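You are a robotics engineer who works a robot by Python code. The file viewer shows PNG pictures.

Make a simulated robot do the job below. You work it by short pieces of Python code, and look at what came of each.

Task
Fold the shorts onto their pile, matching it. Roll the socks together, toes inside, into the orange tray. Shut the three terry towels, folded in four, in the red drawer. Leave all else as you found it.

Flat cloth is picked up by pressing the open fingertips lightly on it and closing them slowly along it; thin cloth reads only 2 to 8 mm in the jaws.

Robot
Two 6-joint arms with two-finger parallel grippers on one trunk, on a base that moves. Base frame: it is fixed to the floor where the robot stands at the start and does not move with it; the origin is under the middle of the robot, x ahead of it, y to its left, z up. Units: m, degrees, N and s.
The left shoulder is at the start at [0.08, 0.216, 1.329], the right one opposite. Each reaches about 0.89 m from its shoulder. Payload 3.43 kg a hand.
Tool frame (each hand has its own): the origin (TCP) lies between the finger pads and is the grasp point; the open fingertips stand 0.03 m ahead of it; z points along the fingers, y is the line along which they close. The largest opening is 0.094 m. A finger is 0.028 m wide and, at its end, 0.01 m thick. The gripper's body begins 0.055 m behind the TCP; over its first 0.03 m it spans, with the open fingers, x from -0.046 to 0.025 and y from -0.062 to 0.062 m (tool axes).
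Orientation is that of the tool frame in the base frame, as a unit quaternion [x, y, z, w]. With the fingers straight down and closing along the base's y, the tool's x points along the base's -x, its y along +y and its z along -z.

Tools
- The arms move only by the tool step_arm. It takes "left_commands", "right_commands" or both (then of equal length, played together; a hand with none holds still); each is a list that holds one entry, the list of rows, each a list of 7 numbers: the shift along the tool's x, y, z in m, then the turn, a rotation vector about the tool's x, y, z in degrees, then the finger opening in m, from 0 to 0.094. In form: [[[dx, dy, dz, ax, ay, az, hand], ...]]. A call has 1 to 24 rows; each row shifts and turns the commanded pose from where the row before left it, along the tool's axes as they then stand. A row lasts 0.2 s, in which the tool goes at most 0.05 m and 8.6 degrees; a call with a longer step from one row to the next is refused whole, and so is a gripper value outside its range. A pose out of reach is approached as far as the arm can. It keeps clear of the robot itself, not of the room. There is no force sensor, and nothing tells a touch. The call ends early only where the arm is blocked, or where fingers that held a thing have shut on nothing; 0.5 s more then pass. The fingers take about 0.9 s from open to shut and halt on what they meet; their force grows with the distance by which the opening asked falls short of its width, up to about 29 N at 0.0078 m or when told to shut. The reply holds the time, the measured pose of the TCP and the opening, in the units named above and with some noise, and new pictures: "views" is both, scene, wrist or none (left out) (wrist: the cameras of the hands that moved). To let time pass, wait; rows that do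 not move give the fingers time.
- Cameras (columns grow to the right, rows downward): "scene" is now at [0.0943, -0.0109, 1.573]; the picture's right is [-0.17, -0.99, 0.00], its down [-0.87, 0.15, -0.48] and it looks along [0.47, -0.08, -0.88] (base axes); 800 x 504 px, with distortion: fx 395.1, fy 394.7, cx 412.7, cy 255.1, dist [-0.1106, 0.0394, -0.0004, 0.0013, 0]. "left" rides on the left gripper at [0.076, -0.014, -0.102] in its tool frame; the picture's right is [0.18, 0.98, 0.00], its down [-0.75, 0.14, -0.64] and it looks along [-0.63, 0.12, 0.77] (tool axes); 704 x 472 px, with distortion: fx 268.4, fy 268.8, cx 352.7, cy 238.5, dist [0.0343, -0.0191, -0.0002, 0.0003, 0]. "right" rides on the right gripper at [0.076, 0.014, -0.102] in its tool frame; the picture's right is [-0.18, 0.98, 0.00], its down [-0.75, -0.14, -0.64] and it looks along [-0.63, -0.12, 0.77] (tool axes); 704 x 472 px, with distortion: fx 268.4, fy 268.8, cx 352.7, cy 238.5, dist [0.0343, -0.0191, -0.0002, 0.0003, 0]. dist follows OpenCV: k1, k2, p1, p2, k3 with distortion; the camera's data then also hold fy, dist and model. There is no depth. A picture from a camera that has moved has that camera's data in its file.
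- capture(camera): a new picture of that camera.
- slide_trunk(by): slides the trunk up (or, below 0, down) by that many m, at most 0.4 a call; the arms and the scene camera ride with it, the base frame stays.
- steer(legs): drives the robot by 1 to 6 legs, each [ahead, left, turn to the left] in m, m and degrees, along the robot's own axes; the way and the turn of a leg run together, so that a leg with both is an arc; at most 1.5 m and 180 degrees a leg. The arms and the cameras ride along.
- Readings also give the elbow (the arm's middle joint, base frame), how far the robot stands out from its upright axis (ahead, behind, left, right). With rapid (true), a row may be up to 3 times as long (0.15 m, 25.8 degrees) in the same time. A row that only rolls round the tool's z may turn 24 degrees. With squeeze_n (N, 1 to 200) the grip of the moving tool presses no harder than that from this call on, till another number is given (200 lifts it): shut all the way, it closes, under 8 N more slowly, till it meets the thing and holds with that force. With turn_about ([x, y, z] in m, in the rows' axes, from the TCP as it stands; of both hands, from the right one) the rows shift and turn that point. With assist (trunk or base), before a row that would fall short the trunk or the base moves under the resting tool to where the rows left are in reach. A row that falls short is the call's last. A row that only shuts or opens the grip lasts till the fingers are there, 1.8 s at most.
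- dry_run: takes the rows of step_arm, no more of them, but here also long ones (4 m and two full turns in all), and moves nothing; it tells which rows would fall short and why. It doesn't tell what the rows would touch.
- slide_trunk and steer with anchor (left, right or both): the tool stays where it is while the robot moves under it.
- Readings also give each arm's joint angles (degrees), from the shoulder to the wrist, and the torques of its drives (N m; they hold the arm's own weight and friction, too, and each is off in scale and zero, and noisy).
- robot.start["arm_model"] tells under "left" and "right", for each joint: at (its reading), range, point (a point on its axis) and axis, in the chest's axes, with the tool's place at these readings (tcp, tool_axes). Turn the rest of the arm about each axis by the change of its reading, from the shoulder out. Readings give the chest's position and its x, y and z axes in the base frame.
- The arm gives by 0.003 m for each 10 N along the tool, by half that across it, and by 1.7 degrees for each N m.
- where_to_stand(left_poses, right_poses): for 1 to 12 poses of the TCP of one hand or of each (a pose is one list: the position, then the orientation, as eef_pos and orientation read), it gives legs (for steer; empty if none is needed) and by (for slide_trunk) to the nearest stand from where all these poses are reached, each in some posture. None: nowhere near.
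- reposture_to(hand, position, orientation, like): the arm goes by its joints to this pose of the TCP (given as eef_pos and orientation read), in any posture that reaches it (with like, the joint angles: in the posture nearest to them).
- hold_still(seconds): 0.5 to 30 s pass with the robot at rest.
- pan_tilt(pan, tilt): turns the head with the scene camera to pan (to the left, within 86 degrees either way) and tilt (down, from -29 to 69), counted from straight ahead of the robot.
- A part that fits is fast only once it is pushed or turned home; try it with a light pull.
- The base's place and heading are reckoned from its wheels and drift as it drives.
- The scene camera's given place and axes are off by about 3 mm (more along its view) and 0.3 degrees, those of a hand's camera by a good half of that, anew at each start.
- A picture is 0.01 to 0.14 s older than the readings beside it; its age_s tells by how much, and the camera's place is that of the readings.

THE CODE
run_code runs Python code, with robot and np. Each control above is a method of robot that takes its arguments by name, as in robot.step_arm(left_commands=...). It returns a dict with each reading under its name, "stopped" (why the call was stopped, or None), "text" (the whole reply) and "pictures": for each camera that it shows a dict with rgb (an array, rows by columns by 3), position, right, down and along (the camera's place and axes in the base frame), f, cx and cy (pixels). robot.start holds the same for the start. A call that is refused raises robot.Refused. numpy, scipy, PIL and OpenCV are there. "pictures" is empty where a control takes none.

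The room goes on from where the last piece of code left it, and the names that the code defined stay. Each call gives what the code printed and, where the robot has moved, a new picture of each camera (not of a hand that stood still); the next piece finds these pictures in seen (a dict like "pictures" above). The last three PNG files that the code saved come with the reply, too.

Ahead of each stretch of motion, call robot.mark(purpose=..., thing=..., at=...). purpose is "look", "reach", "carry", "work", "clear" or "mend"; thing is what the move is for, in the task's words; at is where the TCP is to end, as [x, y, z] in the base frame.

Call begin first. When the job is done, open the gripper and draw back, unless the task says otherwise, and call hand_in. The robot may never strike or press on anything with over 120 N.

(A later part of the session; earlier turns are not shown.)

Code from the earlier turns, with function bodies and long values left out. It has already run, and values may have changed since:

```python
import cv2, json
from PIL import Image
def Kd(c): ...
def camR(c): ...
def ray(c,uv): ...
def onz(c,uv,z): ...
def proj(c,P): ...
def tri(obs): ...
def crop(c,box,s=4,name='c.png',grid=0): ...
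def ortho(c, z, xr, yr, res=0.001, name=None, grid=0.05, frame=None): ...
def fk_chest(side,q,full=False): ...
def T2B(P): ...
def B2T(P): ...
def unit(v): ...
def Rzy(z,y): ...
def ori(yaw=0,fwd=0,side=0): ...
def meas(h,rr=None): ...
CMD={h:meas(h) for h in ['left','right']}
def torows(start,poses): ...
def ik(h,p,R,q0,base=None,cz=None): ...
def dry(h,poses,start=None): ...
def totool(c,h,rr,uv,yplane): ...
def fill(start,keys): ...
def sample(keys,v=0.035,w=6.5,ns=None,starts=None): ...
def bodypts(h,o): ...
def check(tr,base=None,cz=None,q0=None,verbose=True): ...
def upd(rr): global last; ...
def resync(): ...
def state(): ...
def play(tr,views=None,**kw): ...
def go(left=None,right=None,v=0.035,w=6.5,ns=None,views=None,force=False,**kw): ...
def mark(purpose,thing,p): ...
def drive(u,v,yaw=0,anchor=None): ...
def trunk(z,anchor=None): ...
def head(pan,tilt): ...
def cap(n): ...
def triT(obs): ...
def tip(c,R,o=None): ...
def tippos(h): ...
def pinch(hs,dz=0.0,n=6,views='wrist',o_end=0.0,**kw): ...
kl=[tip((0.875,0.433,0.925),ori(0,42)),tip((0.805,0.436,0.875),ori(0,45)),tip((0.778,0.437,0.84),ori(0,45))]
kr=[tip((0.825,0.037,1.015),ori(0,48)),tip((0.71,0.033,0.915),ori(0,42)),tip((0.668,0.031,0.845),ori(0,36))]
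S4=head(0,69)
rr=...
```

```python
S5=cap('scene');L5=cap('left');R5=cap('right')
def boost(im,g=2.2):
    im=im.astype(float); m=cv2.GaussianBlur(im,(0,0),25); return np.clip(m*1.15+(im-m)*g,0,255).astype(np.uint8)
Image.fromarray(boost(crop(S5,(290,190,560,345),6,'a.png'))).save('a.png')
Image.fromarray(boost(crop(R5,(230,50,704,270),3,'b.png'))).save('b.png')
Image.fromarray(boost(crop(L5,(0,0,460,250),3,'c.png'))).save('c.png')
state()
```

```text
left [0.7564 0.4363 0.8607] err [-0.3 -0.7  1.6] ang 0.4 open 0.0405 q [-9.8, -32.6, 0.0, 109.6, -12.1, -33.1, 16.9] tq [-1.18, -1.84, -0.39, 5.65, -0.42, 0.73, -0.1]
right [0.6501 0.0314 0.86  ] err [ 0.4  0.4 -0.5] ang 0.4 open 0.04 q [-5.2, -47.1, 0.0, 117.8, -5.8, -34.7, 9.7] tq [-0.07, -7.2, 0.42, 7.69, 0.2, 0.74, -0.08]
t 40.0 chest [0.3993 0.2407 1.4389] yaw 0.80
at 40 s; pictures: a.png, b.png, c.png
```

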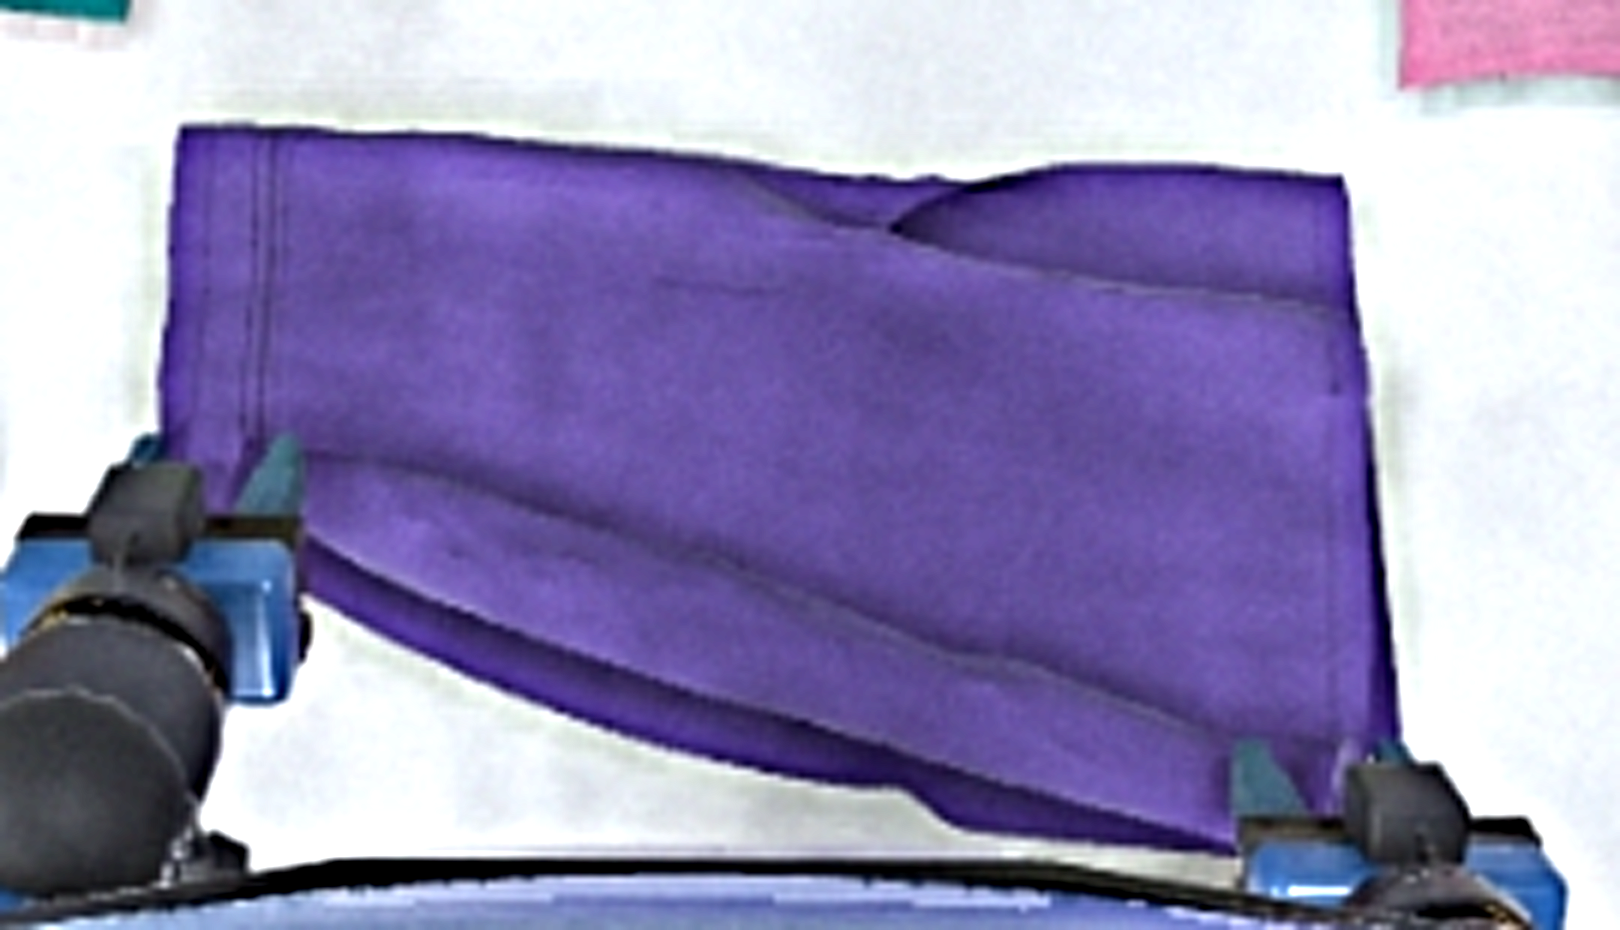

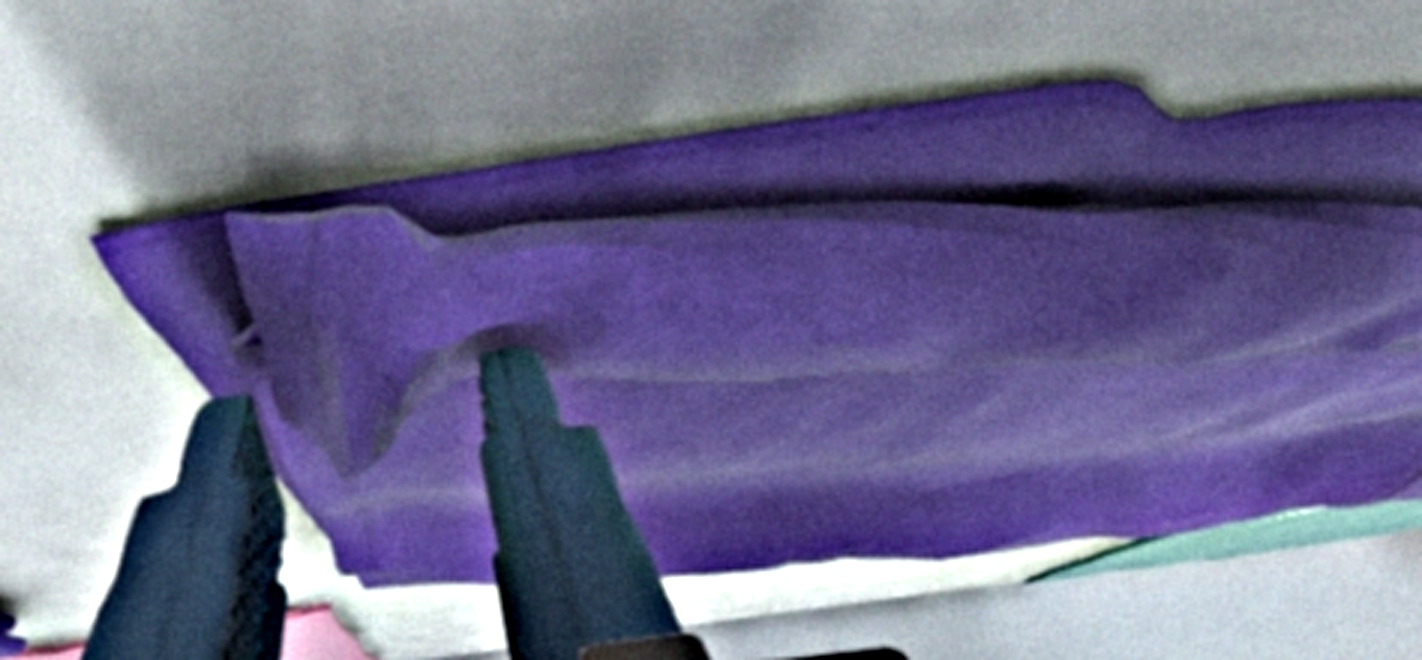

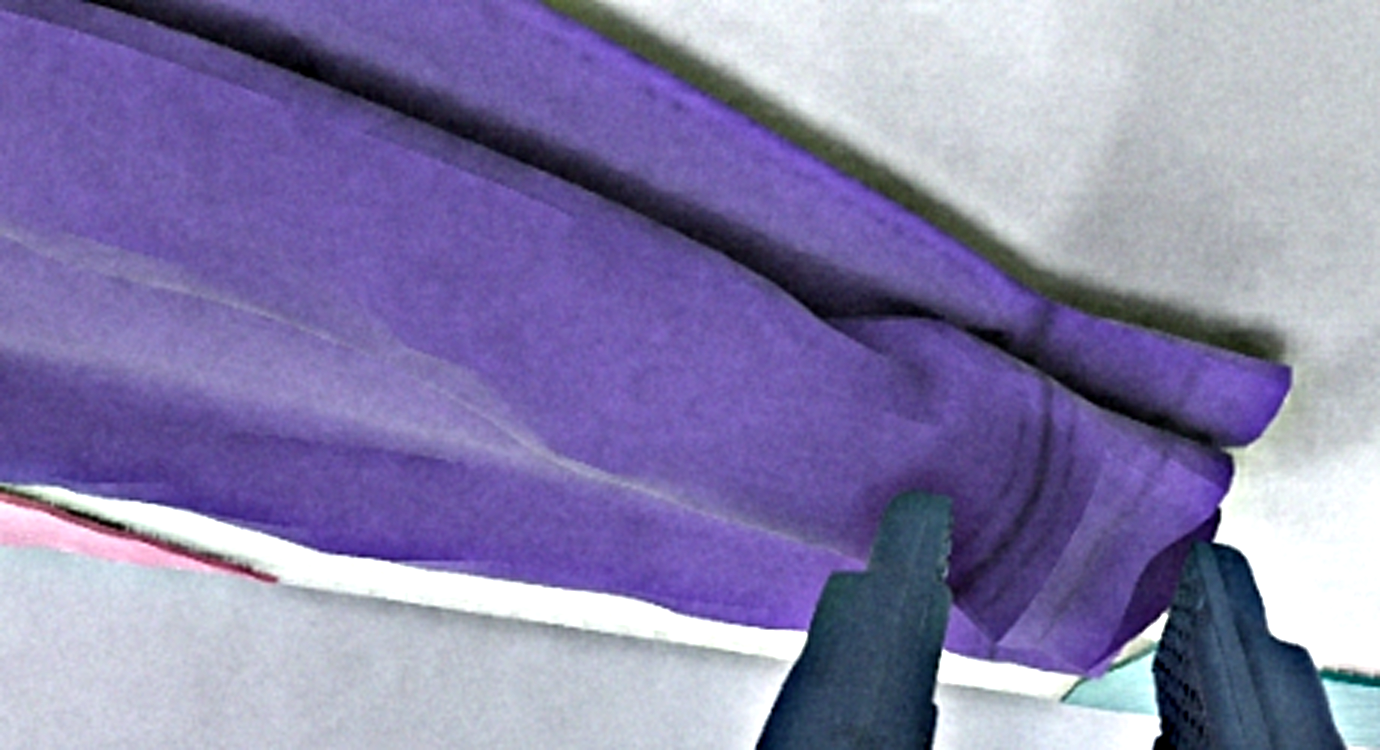

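```python
import datetime
def now(): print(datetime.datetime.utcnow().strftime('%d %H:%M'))
now()
kl=[tip((0.762,0.434,0.819),ori(0,43),0.036),tip((0.725,0.434,0.817),ori(0,36),0.036),tip((0.69,0.44,0.835),ori(0,28),0.04),tip((0.685,0.46,0.89),ori(0,22),0.05)]
kr=[tip((0.652,0.033,0.819),ori(0,34),0.036),tip((0.618,0.033,0.816),ori(0,22),0.036),tip((0.595,0.03,0.835),ori(0,12),0.04),tip((0.60,0.02,0.89),ori(0,8),0.05)]
mark('clear','shorts',kl[-1][0])
rr=go(left=kl,right=kr,v=0.016,views='both'); state()
S5=rr['pictures']['scene']
Image.fromarray(boost(crop(S5,(290,190,560,345),5,'a.png'))).save('a.png')
```

```text
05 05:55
left n 9 margin 16 (8, array([  0., -37.,   0., 131.,   0., -72.,  -1.])) jump 6 D 0.457 tipz 0.817 bodyz 0.861 elbz 9.00 umax 0.779 qend [  0. -37.   0. 131.   0. -72.  -1.]
right n 9 margin 12 (8, array([  4., -43.,   0., 135.,   0., -84.,  -4.])) jump 7 D 0.418 tipz 0.816 bodyz 0.884 elbz 9.00 umax 0.672 qend [  4. -43.   0. 135.   0. -84.  -4.]
left [0.6865 0.4592 0.9243] err [-0.3 -0.8  1.2] ang 0.1 open 0.0505 q [0.0, -36.6, 0.0, 131.2, 0.2, -72.7, -0.7] tq [-1.27, -2.02, -0.2, 5.6, -0.37, 0.48, -0.04]
right [0.61   0.0211 0.9207] err [ 0.3  1.1 -1. ] ang 0.1 open 0.05 q [3.4, -42.9, 0.0, 135.1, 0.3, -84.2, -2.7] tq [-0.85, -6.2, -0.06, 7.82, 0.3, 0.26, -0.09]
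t 42.4 chest [0.3995 0.2406 1.4389] yaw 0.80
at 42 s; pictures: scene, right, left, a.png
```

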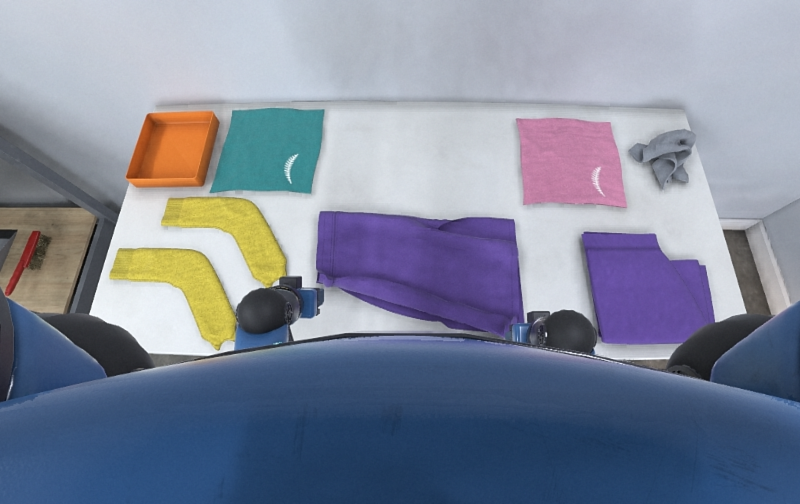

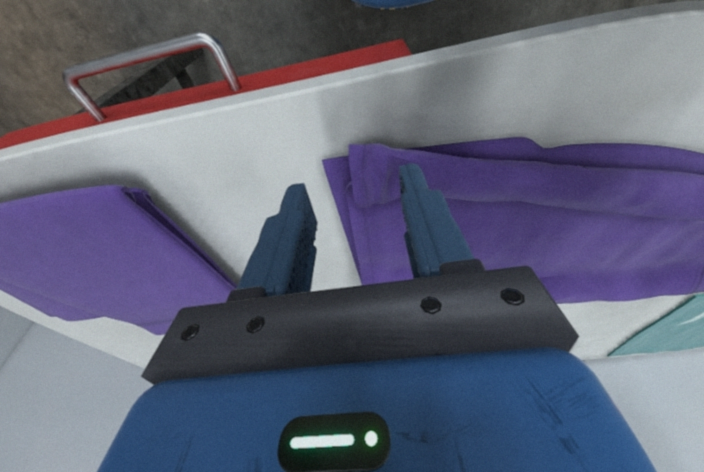

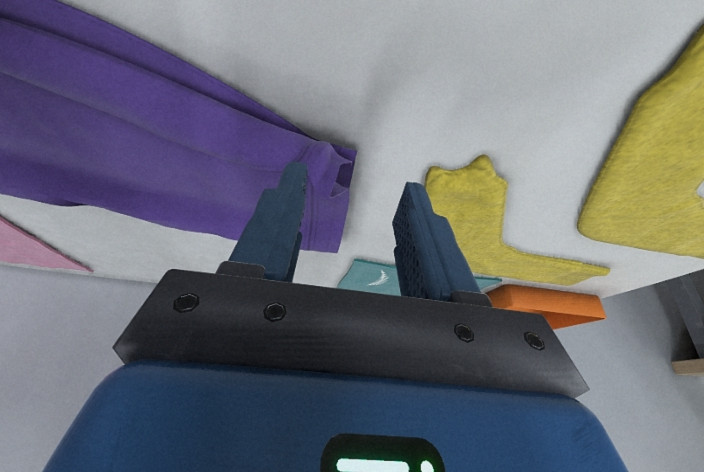

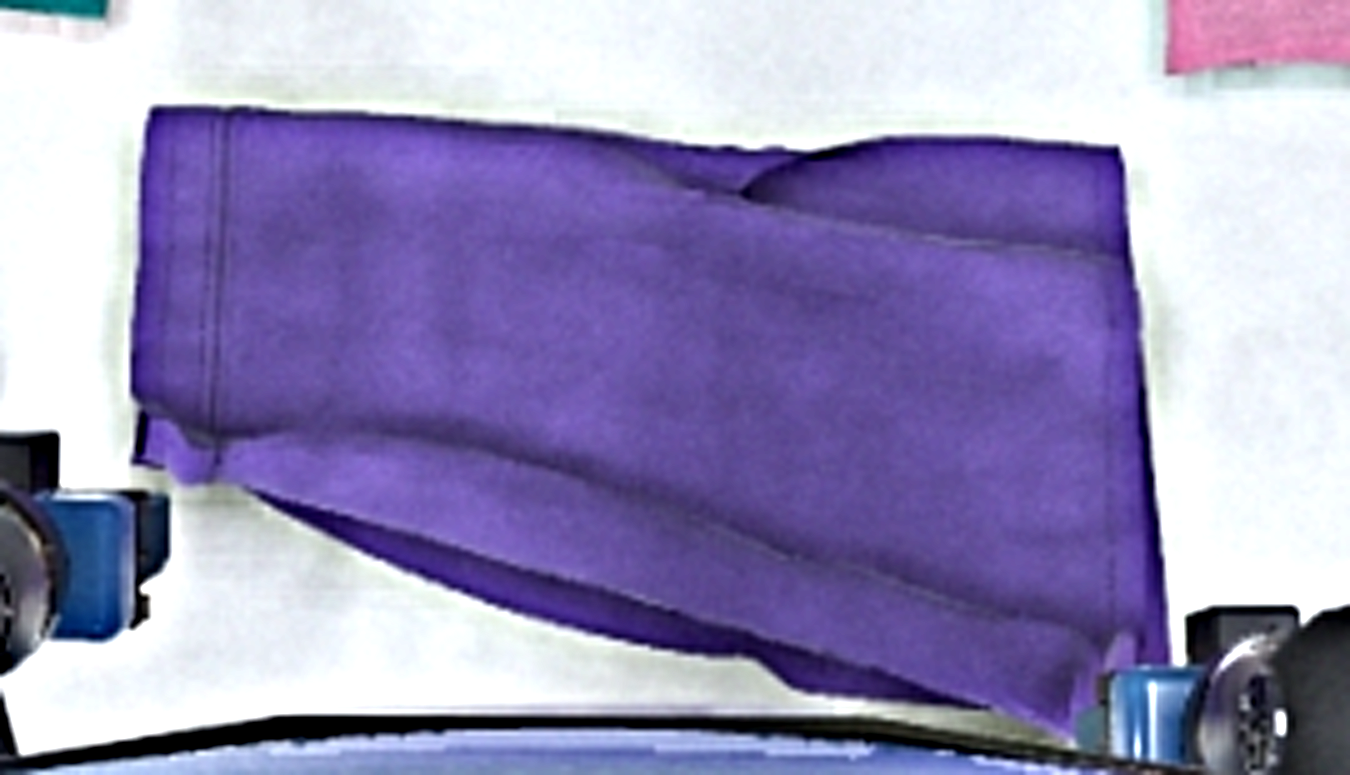

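```python
L5=seen['left'];R5=seen['right'];S5=seen['scene']
Image.fromarray(boost(ortho(S5,0.825,(0.56,1.0),(-0.08,0.56),0.0005,None,frame=T2B),1.6)).save('a.png')
Image.fromarray(boost(ortho(R5,0.825,(0.56,1.0),(-0.08,0.56),0.0005,None,frame=T2B),1.6)).save('b.png')
Image.fromarray(boost(ortho(L5,0.825,(0.56,1.0),(-0.08,0.56),0.0005,None,frame=T2B),1.6)).save('c.png')
```

```text
at 42 s; pictures: a.png, b.png, c.png
```

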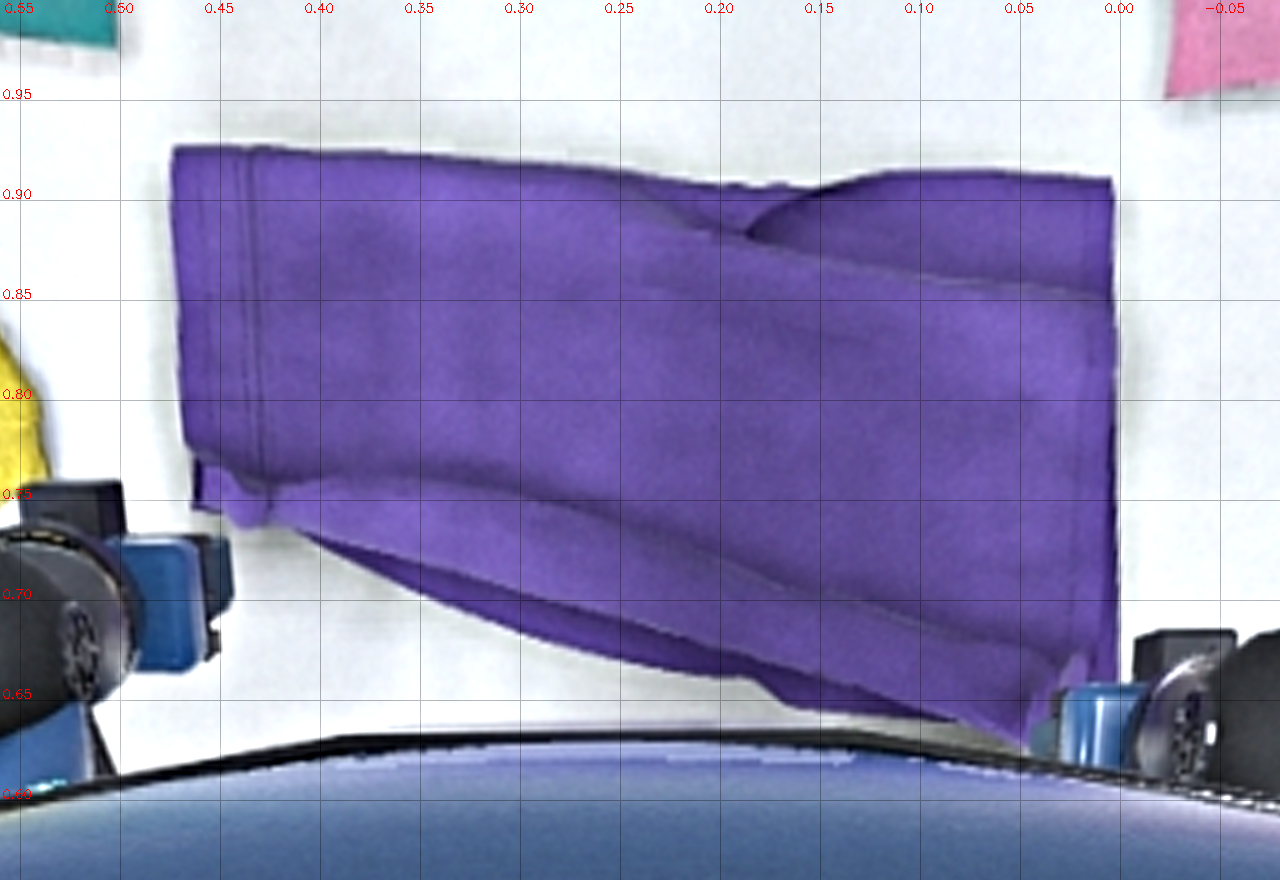

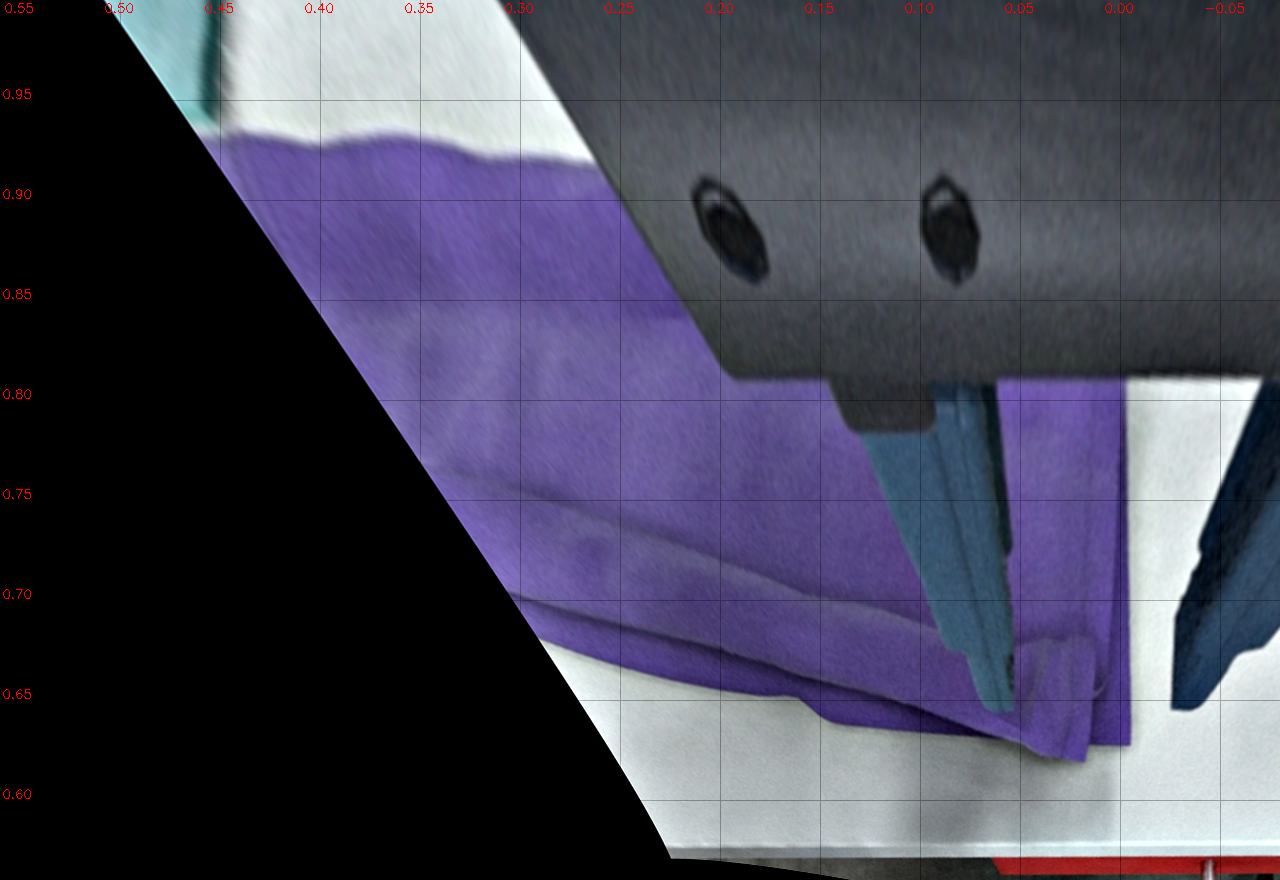

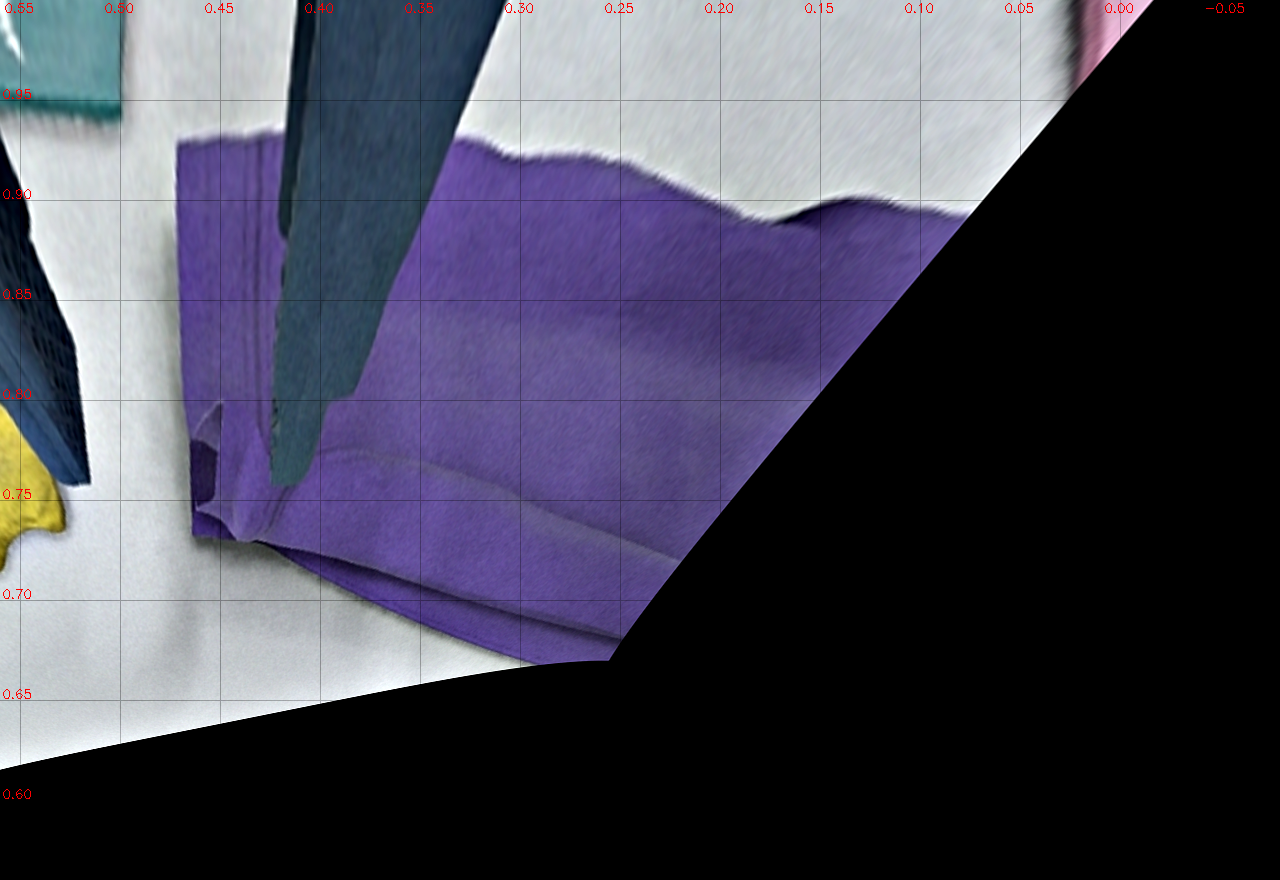

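```python
RPl=ori(-12,0);RPr=ori(-15,0)
mark('mend','shorts',tip((0.79,0.35,0.814),RPl)[0])
drive(0.32,0.33,0)
kl=[tip((0.76,0.38,0.885),ori(-10,5),0.08),tip((0.792,0.352,0.85),RPl,0.08),tip((0.792,0.352,0.814),RPl,0.08)]
kr=[tip((0.68,0.10,0.885),ori(-12,2),0.08),tip((0.718,0.09,0.85),RPr,0.08),tip((0.718,0.09,0.813),RPr,0.08)]
rr=go(left=kl,right=kr,v=[0.04,0.03,0.015],views='both'); state()
```

```text
left n 11 margin 17 (6, array([-26.,   9.,   0.,  93.,  -1., -98.,  15.])) jump 10 D 0.589 tipz 0.814 bodyz 0.899 elbz 1.09 umax 0.851 qend [-26.  14.   0.  74.  -0. -88.  14.]
right n 11 margin 13 (6, array([   4.,   -9.,    0.,  113.,   -0., -102.,    9.])) jump 8 D 0.507 tipz 0.813 bodyz 0.898 elbz 9.00 umax 0.779 qend [  5.  -5.   0.  97.   0. -92.  10.]
left [0.7926 0.3508 0.8438] err [ 0.6 -1.2 -0.2] ang 0.3 open 0.0805 q [-26.4, 14.0, 0.0, 74.0, -0.2, -88.0, 14.6] tq [-1.22, 11.34, 0.12, 5.86, -0.26, -0.05, -0.04]
right [0.7181 0.0889 0.8426] err [ 0.1 -1.1 -0.4] ang 0.4 open 0.081 q [4.7, -5.5, 0.0, 97.2, 0.0, -91.5, 10.4] tq [-0.25, 5.61, -0.25, 8.44, 0.29, 0.04, -0.14]
t 47.4 chest [0.3177 0.3314 1.439 ] yaw 0.10
at 47 s; pictures: scene, right, left
```

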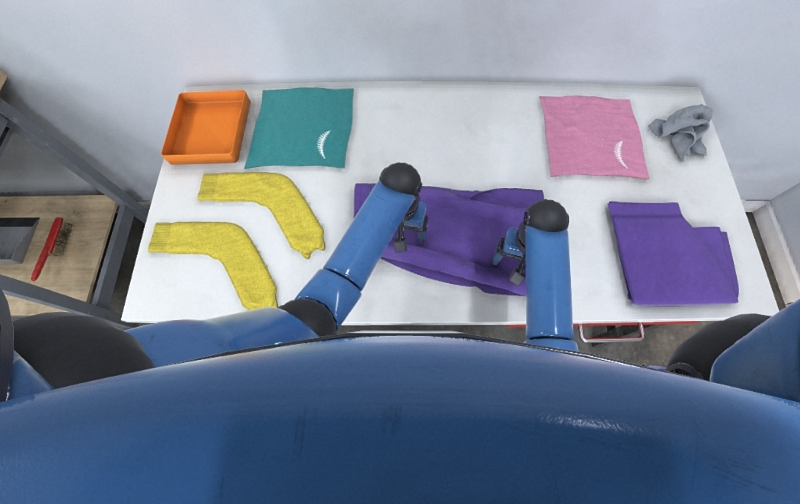

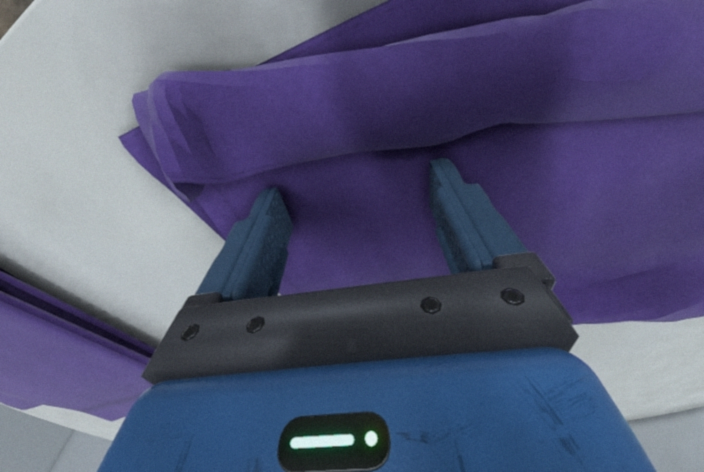

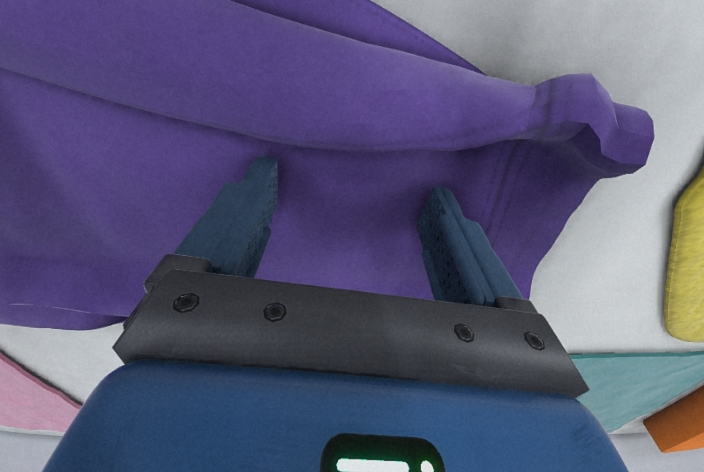

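```python
dl=np.array([-np.cos(np.radians(12)),np.sin(np.radians(12)),0]); dr=np.array([-np.cos(np.radians(15)),np.sin(np.radians(15)),0])
cl=np.array([0.792,0.352,0]); cr=np.array([0.718,0.09,0]); Z=lambda z:np.array([0,0,z])
kl=[tip(cl+dl*0.03+Z(0.818),RPl),tip(cl+dl*0.075+Z(0.822),RPl),tip(cl+dl*0.125+Z(0.822),RPl),tip(cl+dl*0.15+Z(0.86),RPl)]
kr=[tip(cr+dr*0.03+Z(0.817),RPr),tip(cr+dr*0.075+Z(0.821),RPr),tip(cr+dr*0.125+Z(0.821),RPr),tip(cr+dr*0.145+Z(0.86),RPr)]
mark('mend','shorts',kl[-1][0])
rr=go(left=kl,right=kr,v=0.02,views='both'); state()
S6=rr['pictures']['scene']
Image.fromarray(boost(ortho(S6,0.815,(0.54,1.0),(-0.08,0.56),0.0005,None,frame=T2B),1.6)).save('a.png')
```

```text
left n 9 margin 15 (8, array([ -33.,   -9.,    0.,  109.,    0., -100.,   21.])) jump 5 D 0.573 tipz 0.817 bodyz 0.902 elbz 1.09 umax 0.833 qend [ -33.   -9.    0.  109.    0. -100.   21.]
right n 9 margin 20 (8, array([ -4., -28.,   0., 124.,   0., -95.,  19.])) jump 5 D 0.493 tipz 0.816 bodyz 0.901 elbz 9.00 umax 0.761 qend [ -4. -28.   0. 124.   0. -95.  19.]
left [0.646  0.382  0.8897] err [ 0.7 -1.2 -0.3] ang 0.4 open 0.0805 q [-33.5, -9.0, 0.0, 109.2, 0.1, -100.4, 21.7] tq [-1.38, 5.33, -0.07, 5.49, -0.28, 0.0, -0.08]
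right [0.5781 0.1264 0.8899] err [ 0.2 -1.1 -0.1] ang 0.3 open 0.081 q [-3.7, -28.1, 0.0, 123.5, -0.2, -95.5, 18.8] tq [0.02, -1.6, 0.2, 7.38, 0.23, 0.08, -0.1]
t 50.1 chest [0.3177 0.3314 1.439 ] yaw 0.10
at 50 s; pictures: scene, right, left, a.png
```

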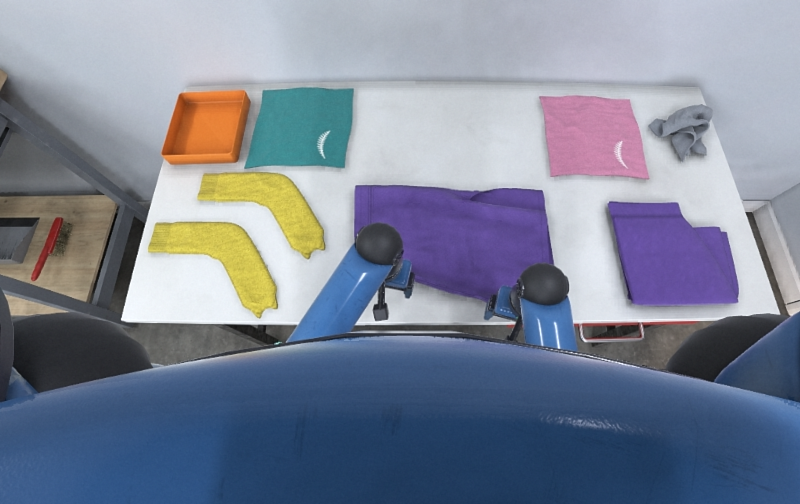

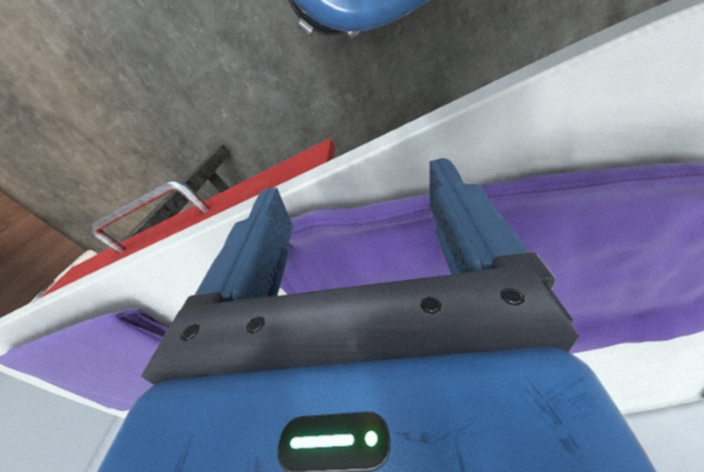

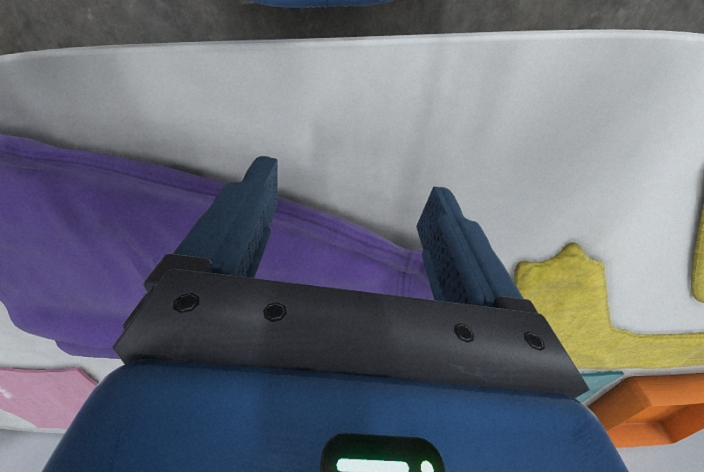

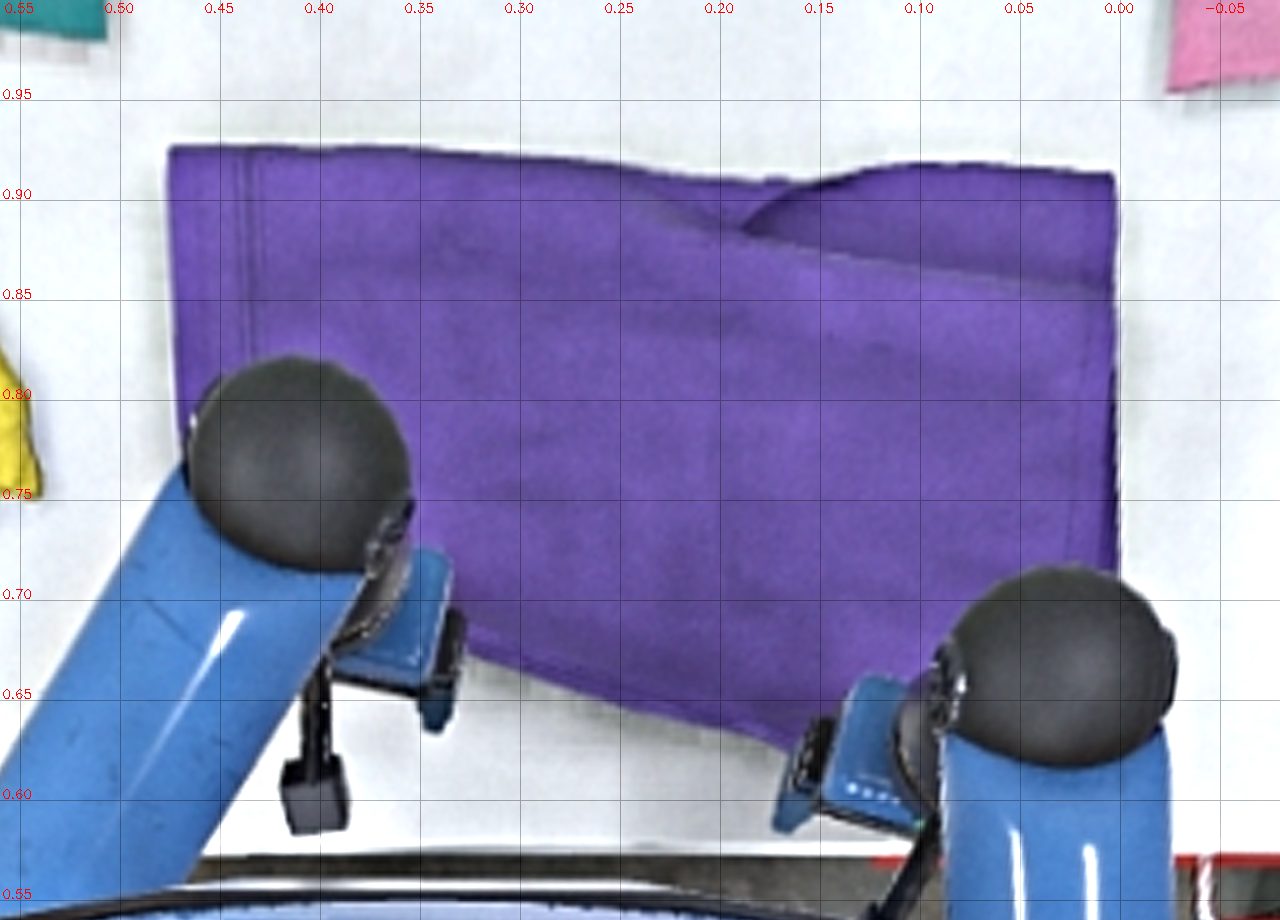

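```python
RW=ori(0,0,0)
mark('reach','shorts',tip((0.82,0.432,0.803),RW)[0])
kl=[tip((0.66,0.52,0.93),ori(-10,5),0.06),tip((0.70,0.66,0.95),ori(-5,10),0.06)]
kr=[tip((0.66,0.22,0.90),ori(-5,0),0.06),tip((0.80,0.41,0.885),RW,0.052)]
rr=go(left=kl,right=kr,v=0.04,views='both'); state()
S6=rr['pictures']['scene'];R6=rr['pictures']['right']
Image.fromarray(boost(ortho(S6,0.815,(0.54,1.0),(-0.08,0.56),0.0005,None,frame=T2B),1.6)).save('a.png')
Image.fromarray(boost(ortho(R6,0.82,(0.54,1.0),(-0.08,0.56),0.0005,None,frame=T2B),1.6)).save('b.png')
```

```text
left n 10 margin 7 (7, array([  16.,   -9.,    0.,  125.,    3., -108.,  -21.])) jump 7 D 0.425 tipz 0.883 bodyz 0.968 elbz 9.00 umax 0.750 qend [  23.   -6.    0.  123.    5. -108.  -26.]
right n 10 margin 8 (4, array([ -25.,   -6.,    0.,  113.,    0., -107.,   29.])) jump 12 D 0.592 tipz 0.875 bodyz 0.960 elbz 1.10 umax 0.850 qend [-36.  24.   0.  73.   0. -96.  36.]
left [0.7089 0.6584 0.9826] err [ 0.3 -0.9  0.6] ang 0.3 open 0.0597 q [22.6, -6.2, 0.0, 122.9, 4.7, -107.7, -25.9] tq [-1.61, 5.56, -0.06, 5.54, -0.34, 0.21, -0.03]
right [0.7998 0.4094 0.9156] err [-0.2 -0.6  0.6] ang 0.3 open 0.052 q [-36.2, 23.7, 0.0, 72.7, 0.1, -96.6, 36.1] tq [0.22, 14.59, 0.28, 7.85, 0.35, 0.13, -0.16]
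t 52.7 chest [0.3176 0.331  1.439 ] yaw 0.10
at 53 s; pictures: scene, right, left, a.png, b.png
```

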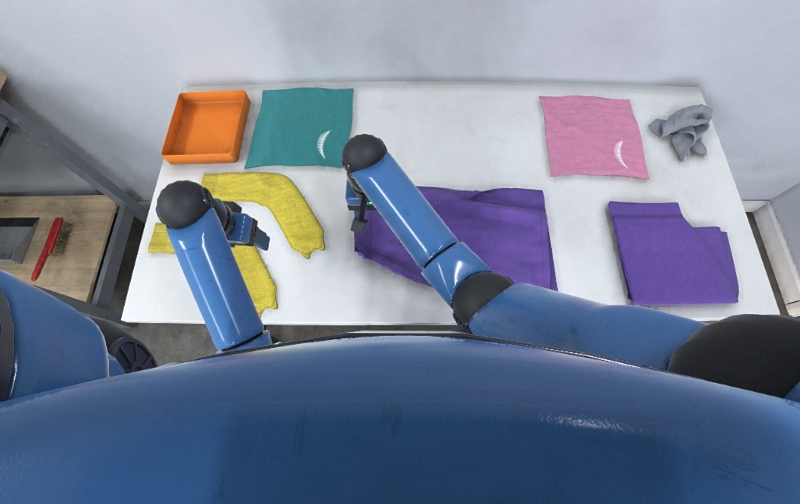

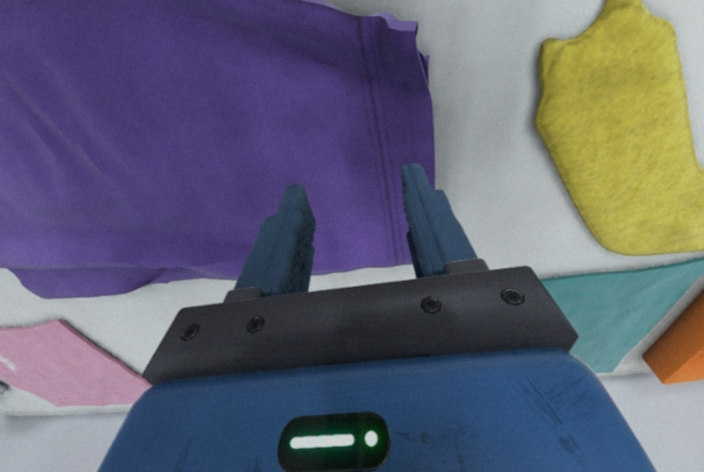

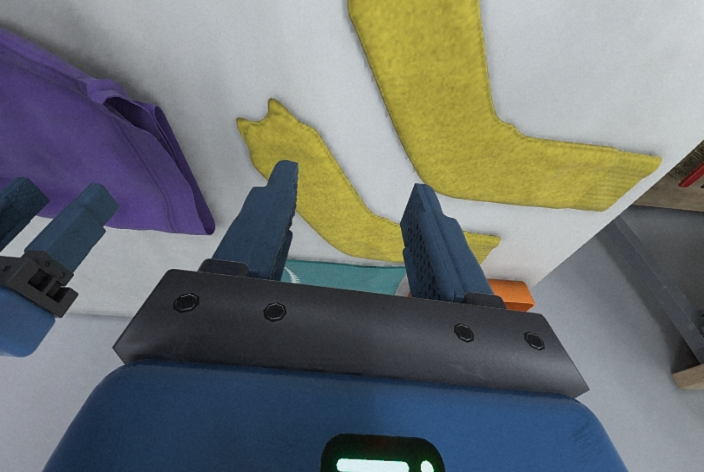

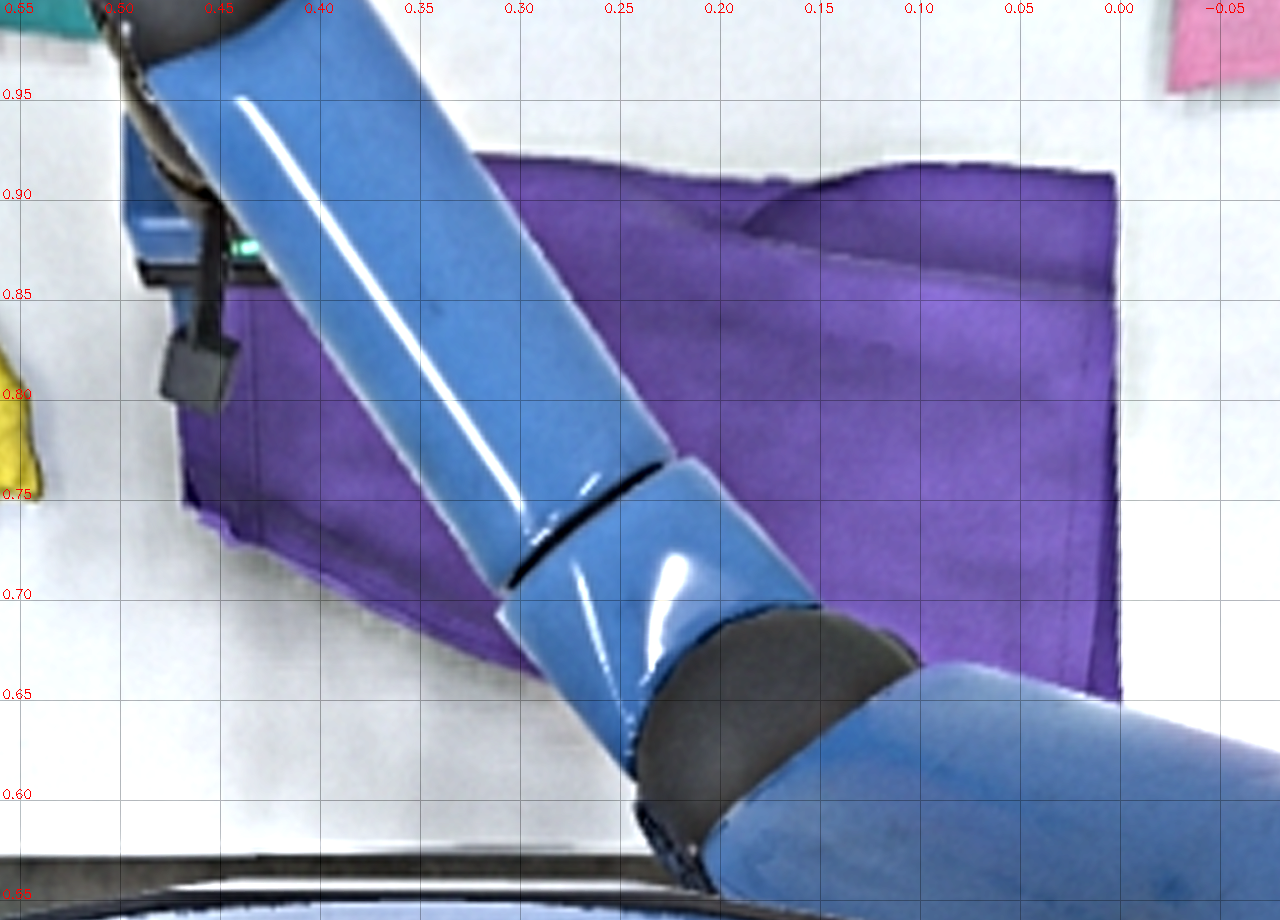

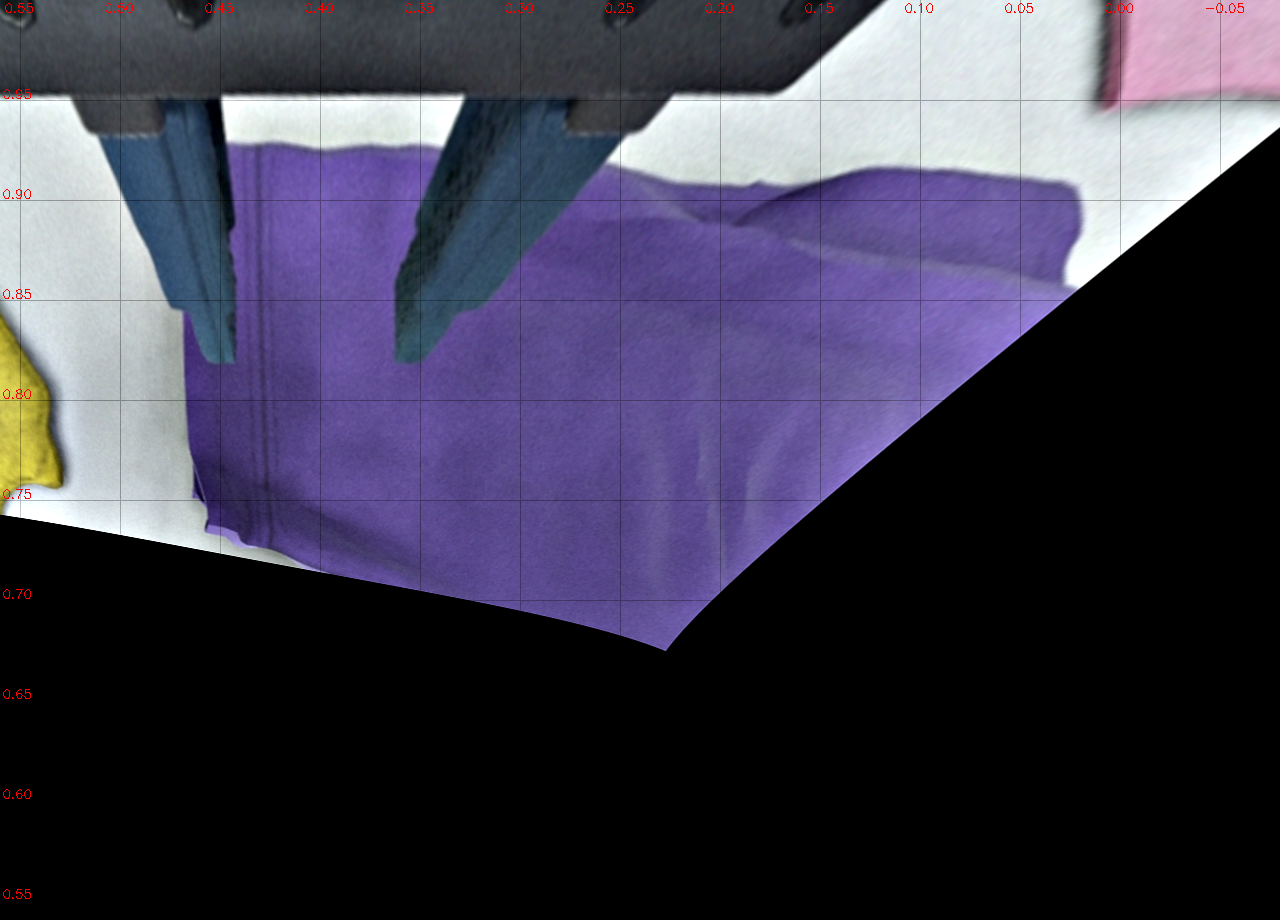

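```python
def pinch(hs,n=6,views='wrist',hold=None,o_mid=0.010,**kw):
    """close slowly; hold[h]=+1/-1 keeps the finger on the +y/-y side in place"""
    tr={}
    for h in hs:
        p,R,o=CMD[h]; s=(hold or {}).get(h,0); y=R[:,1].copy(); y[2]=0; y=unit(y)
        os_=list(np.linspace(o,o_mid,n+1)[1:])
        rows=[(p+s*y*(o-x)/2+np.array([0,0,0.0002*(-1)**i]),R,x) for i,x in enumerate(os_)]
        rows+=[(rows[-1][0],R,0.0)]
        tr[h]=rows
    return play(tr,views,**kw)
rr=go(right=[tip((0.82,0.4245,0.845),RW,0.055),tip((0.82,0.4245,0.801),RW,0.055)],v=[0.03,0.012]); state()
mark('work','shorts',tip((0.82,0.40,0.801),RW)[0])
rr=pinch(['right'],n=7,hold={'right':-1}); state()
L6=cap('left'); crop(L6,(0,20,260,280),4,'a.png');
```

```text
right n 6 margin 25 (0, array([-36.,  27.,   0.,  62.,  -0., -90.,  36.])) jump 11 D 0.661 tipz 0.801 bodyz 0.886 elbz 1.13 umax 0.870 qend [-36.  33.   0.  42.  -0. -75.  36.]
left [0.7079 0.6579 0.9827] err [-0.6 -1.4  0.7] ang 0.3 open 0.0597 q [22.6, -6.2, 0.0, 122.8, 4.6, -107.5, -25.9] tq [-1.41, 5.23, -0.16, 5.07, -0.2, 0.21, -0.07]
right [0.8214 0.4241 0.8356] err [ 1.4 -0.4  4.6] ang 0.3 open 0.055 q [-36.0, 32.6, 0.0, 43.2, 0.3, -75.6, 35.7] tq [-0.24, 12.76, -0.15, 5.24, 0.4, 0.31, -0.09]
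t 54.3 chest [0.3158 0.3304 1.4391] yaw 0.10
left [0.7083 0.6582 0.9824] err [-0.2 -1.1  0.4] ang 0.3 open 0.0597 q [22.6, -6.2, 0.0, 122.8, 4.6, -107.6, -25.9] tq [-1.31, 5.68, -0.3, 5.35, -0.26, 0.2, -0.08]
right [0.8225 0.4028 0.837 ] err [2.5 0.8 5.8] ang 0.7 open 0.007 q [-34.1, 28.9, 0.0, 49.9, 0.0, -78.2, 34.2] tq [-0.5, 9.33, -0.18, 3.72, 0.26, -0.09, -0.06]
t 56.7 chest [0.3164 0.3309 1.439 ] yaw 0.10
at 57 s; pictures: scene, right, a.png
```

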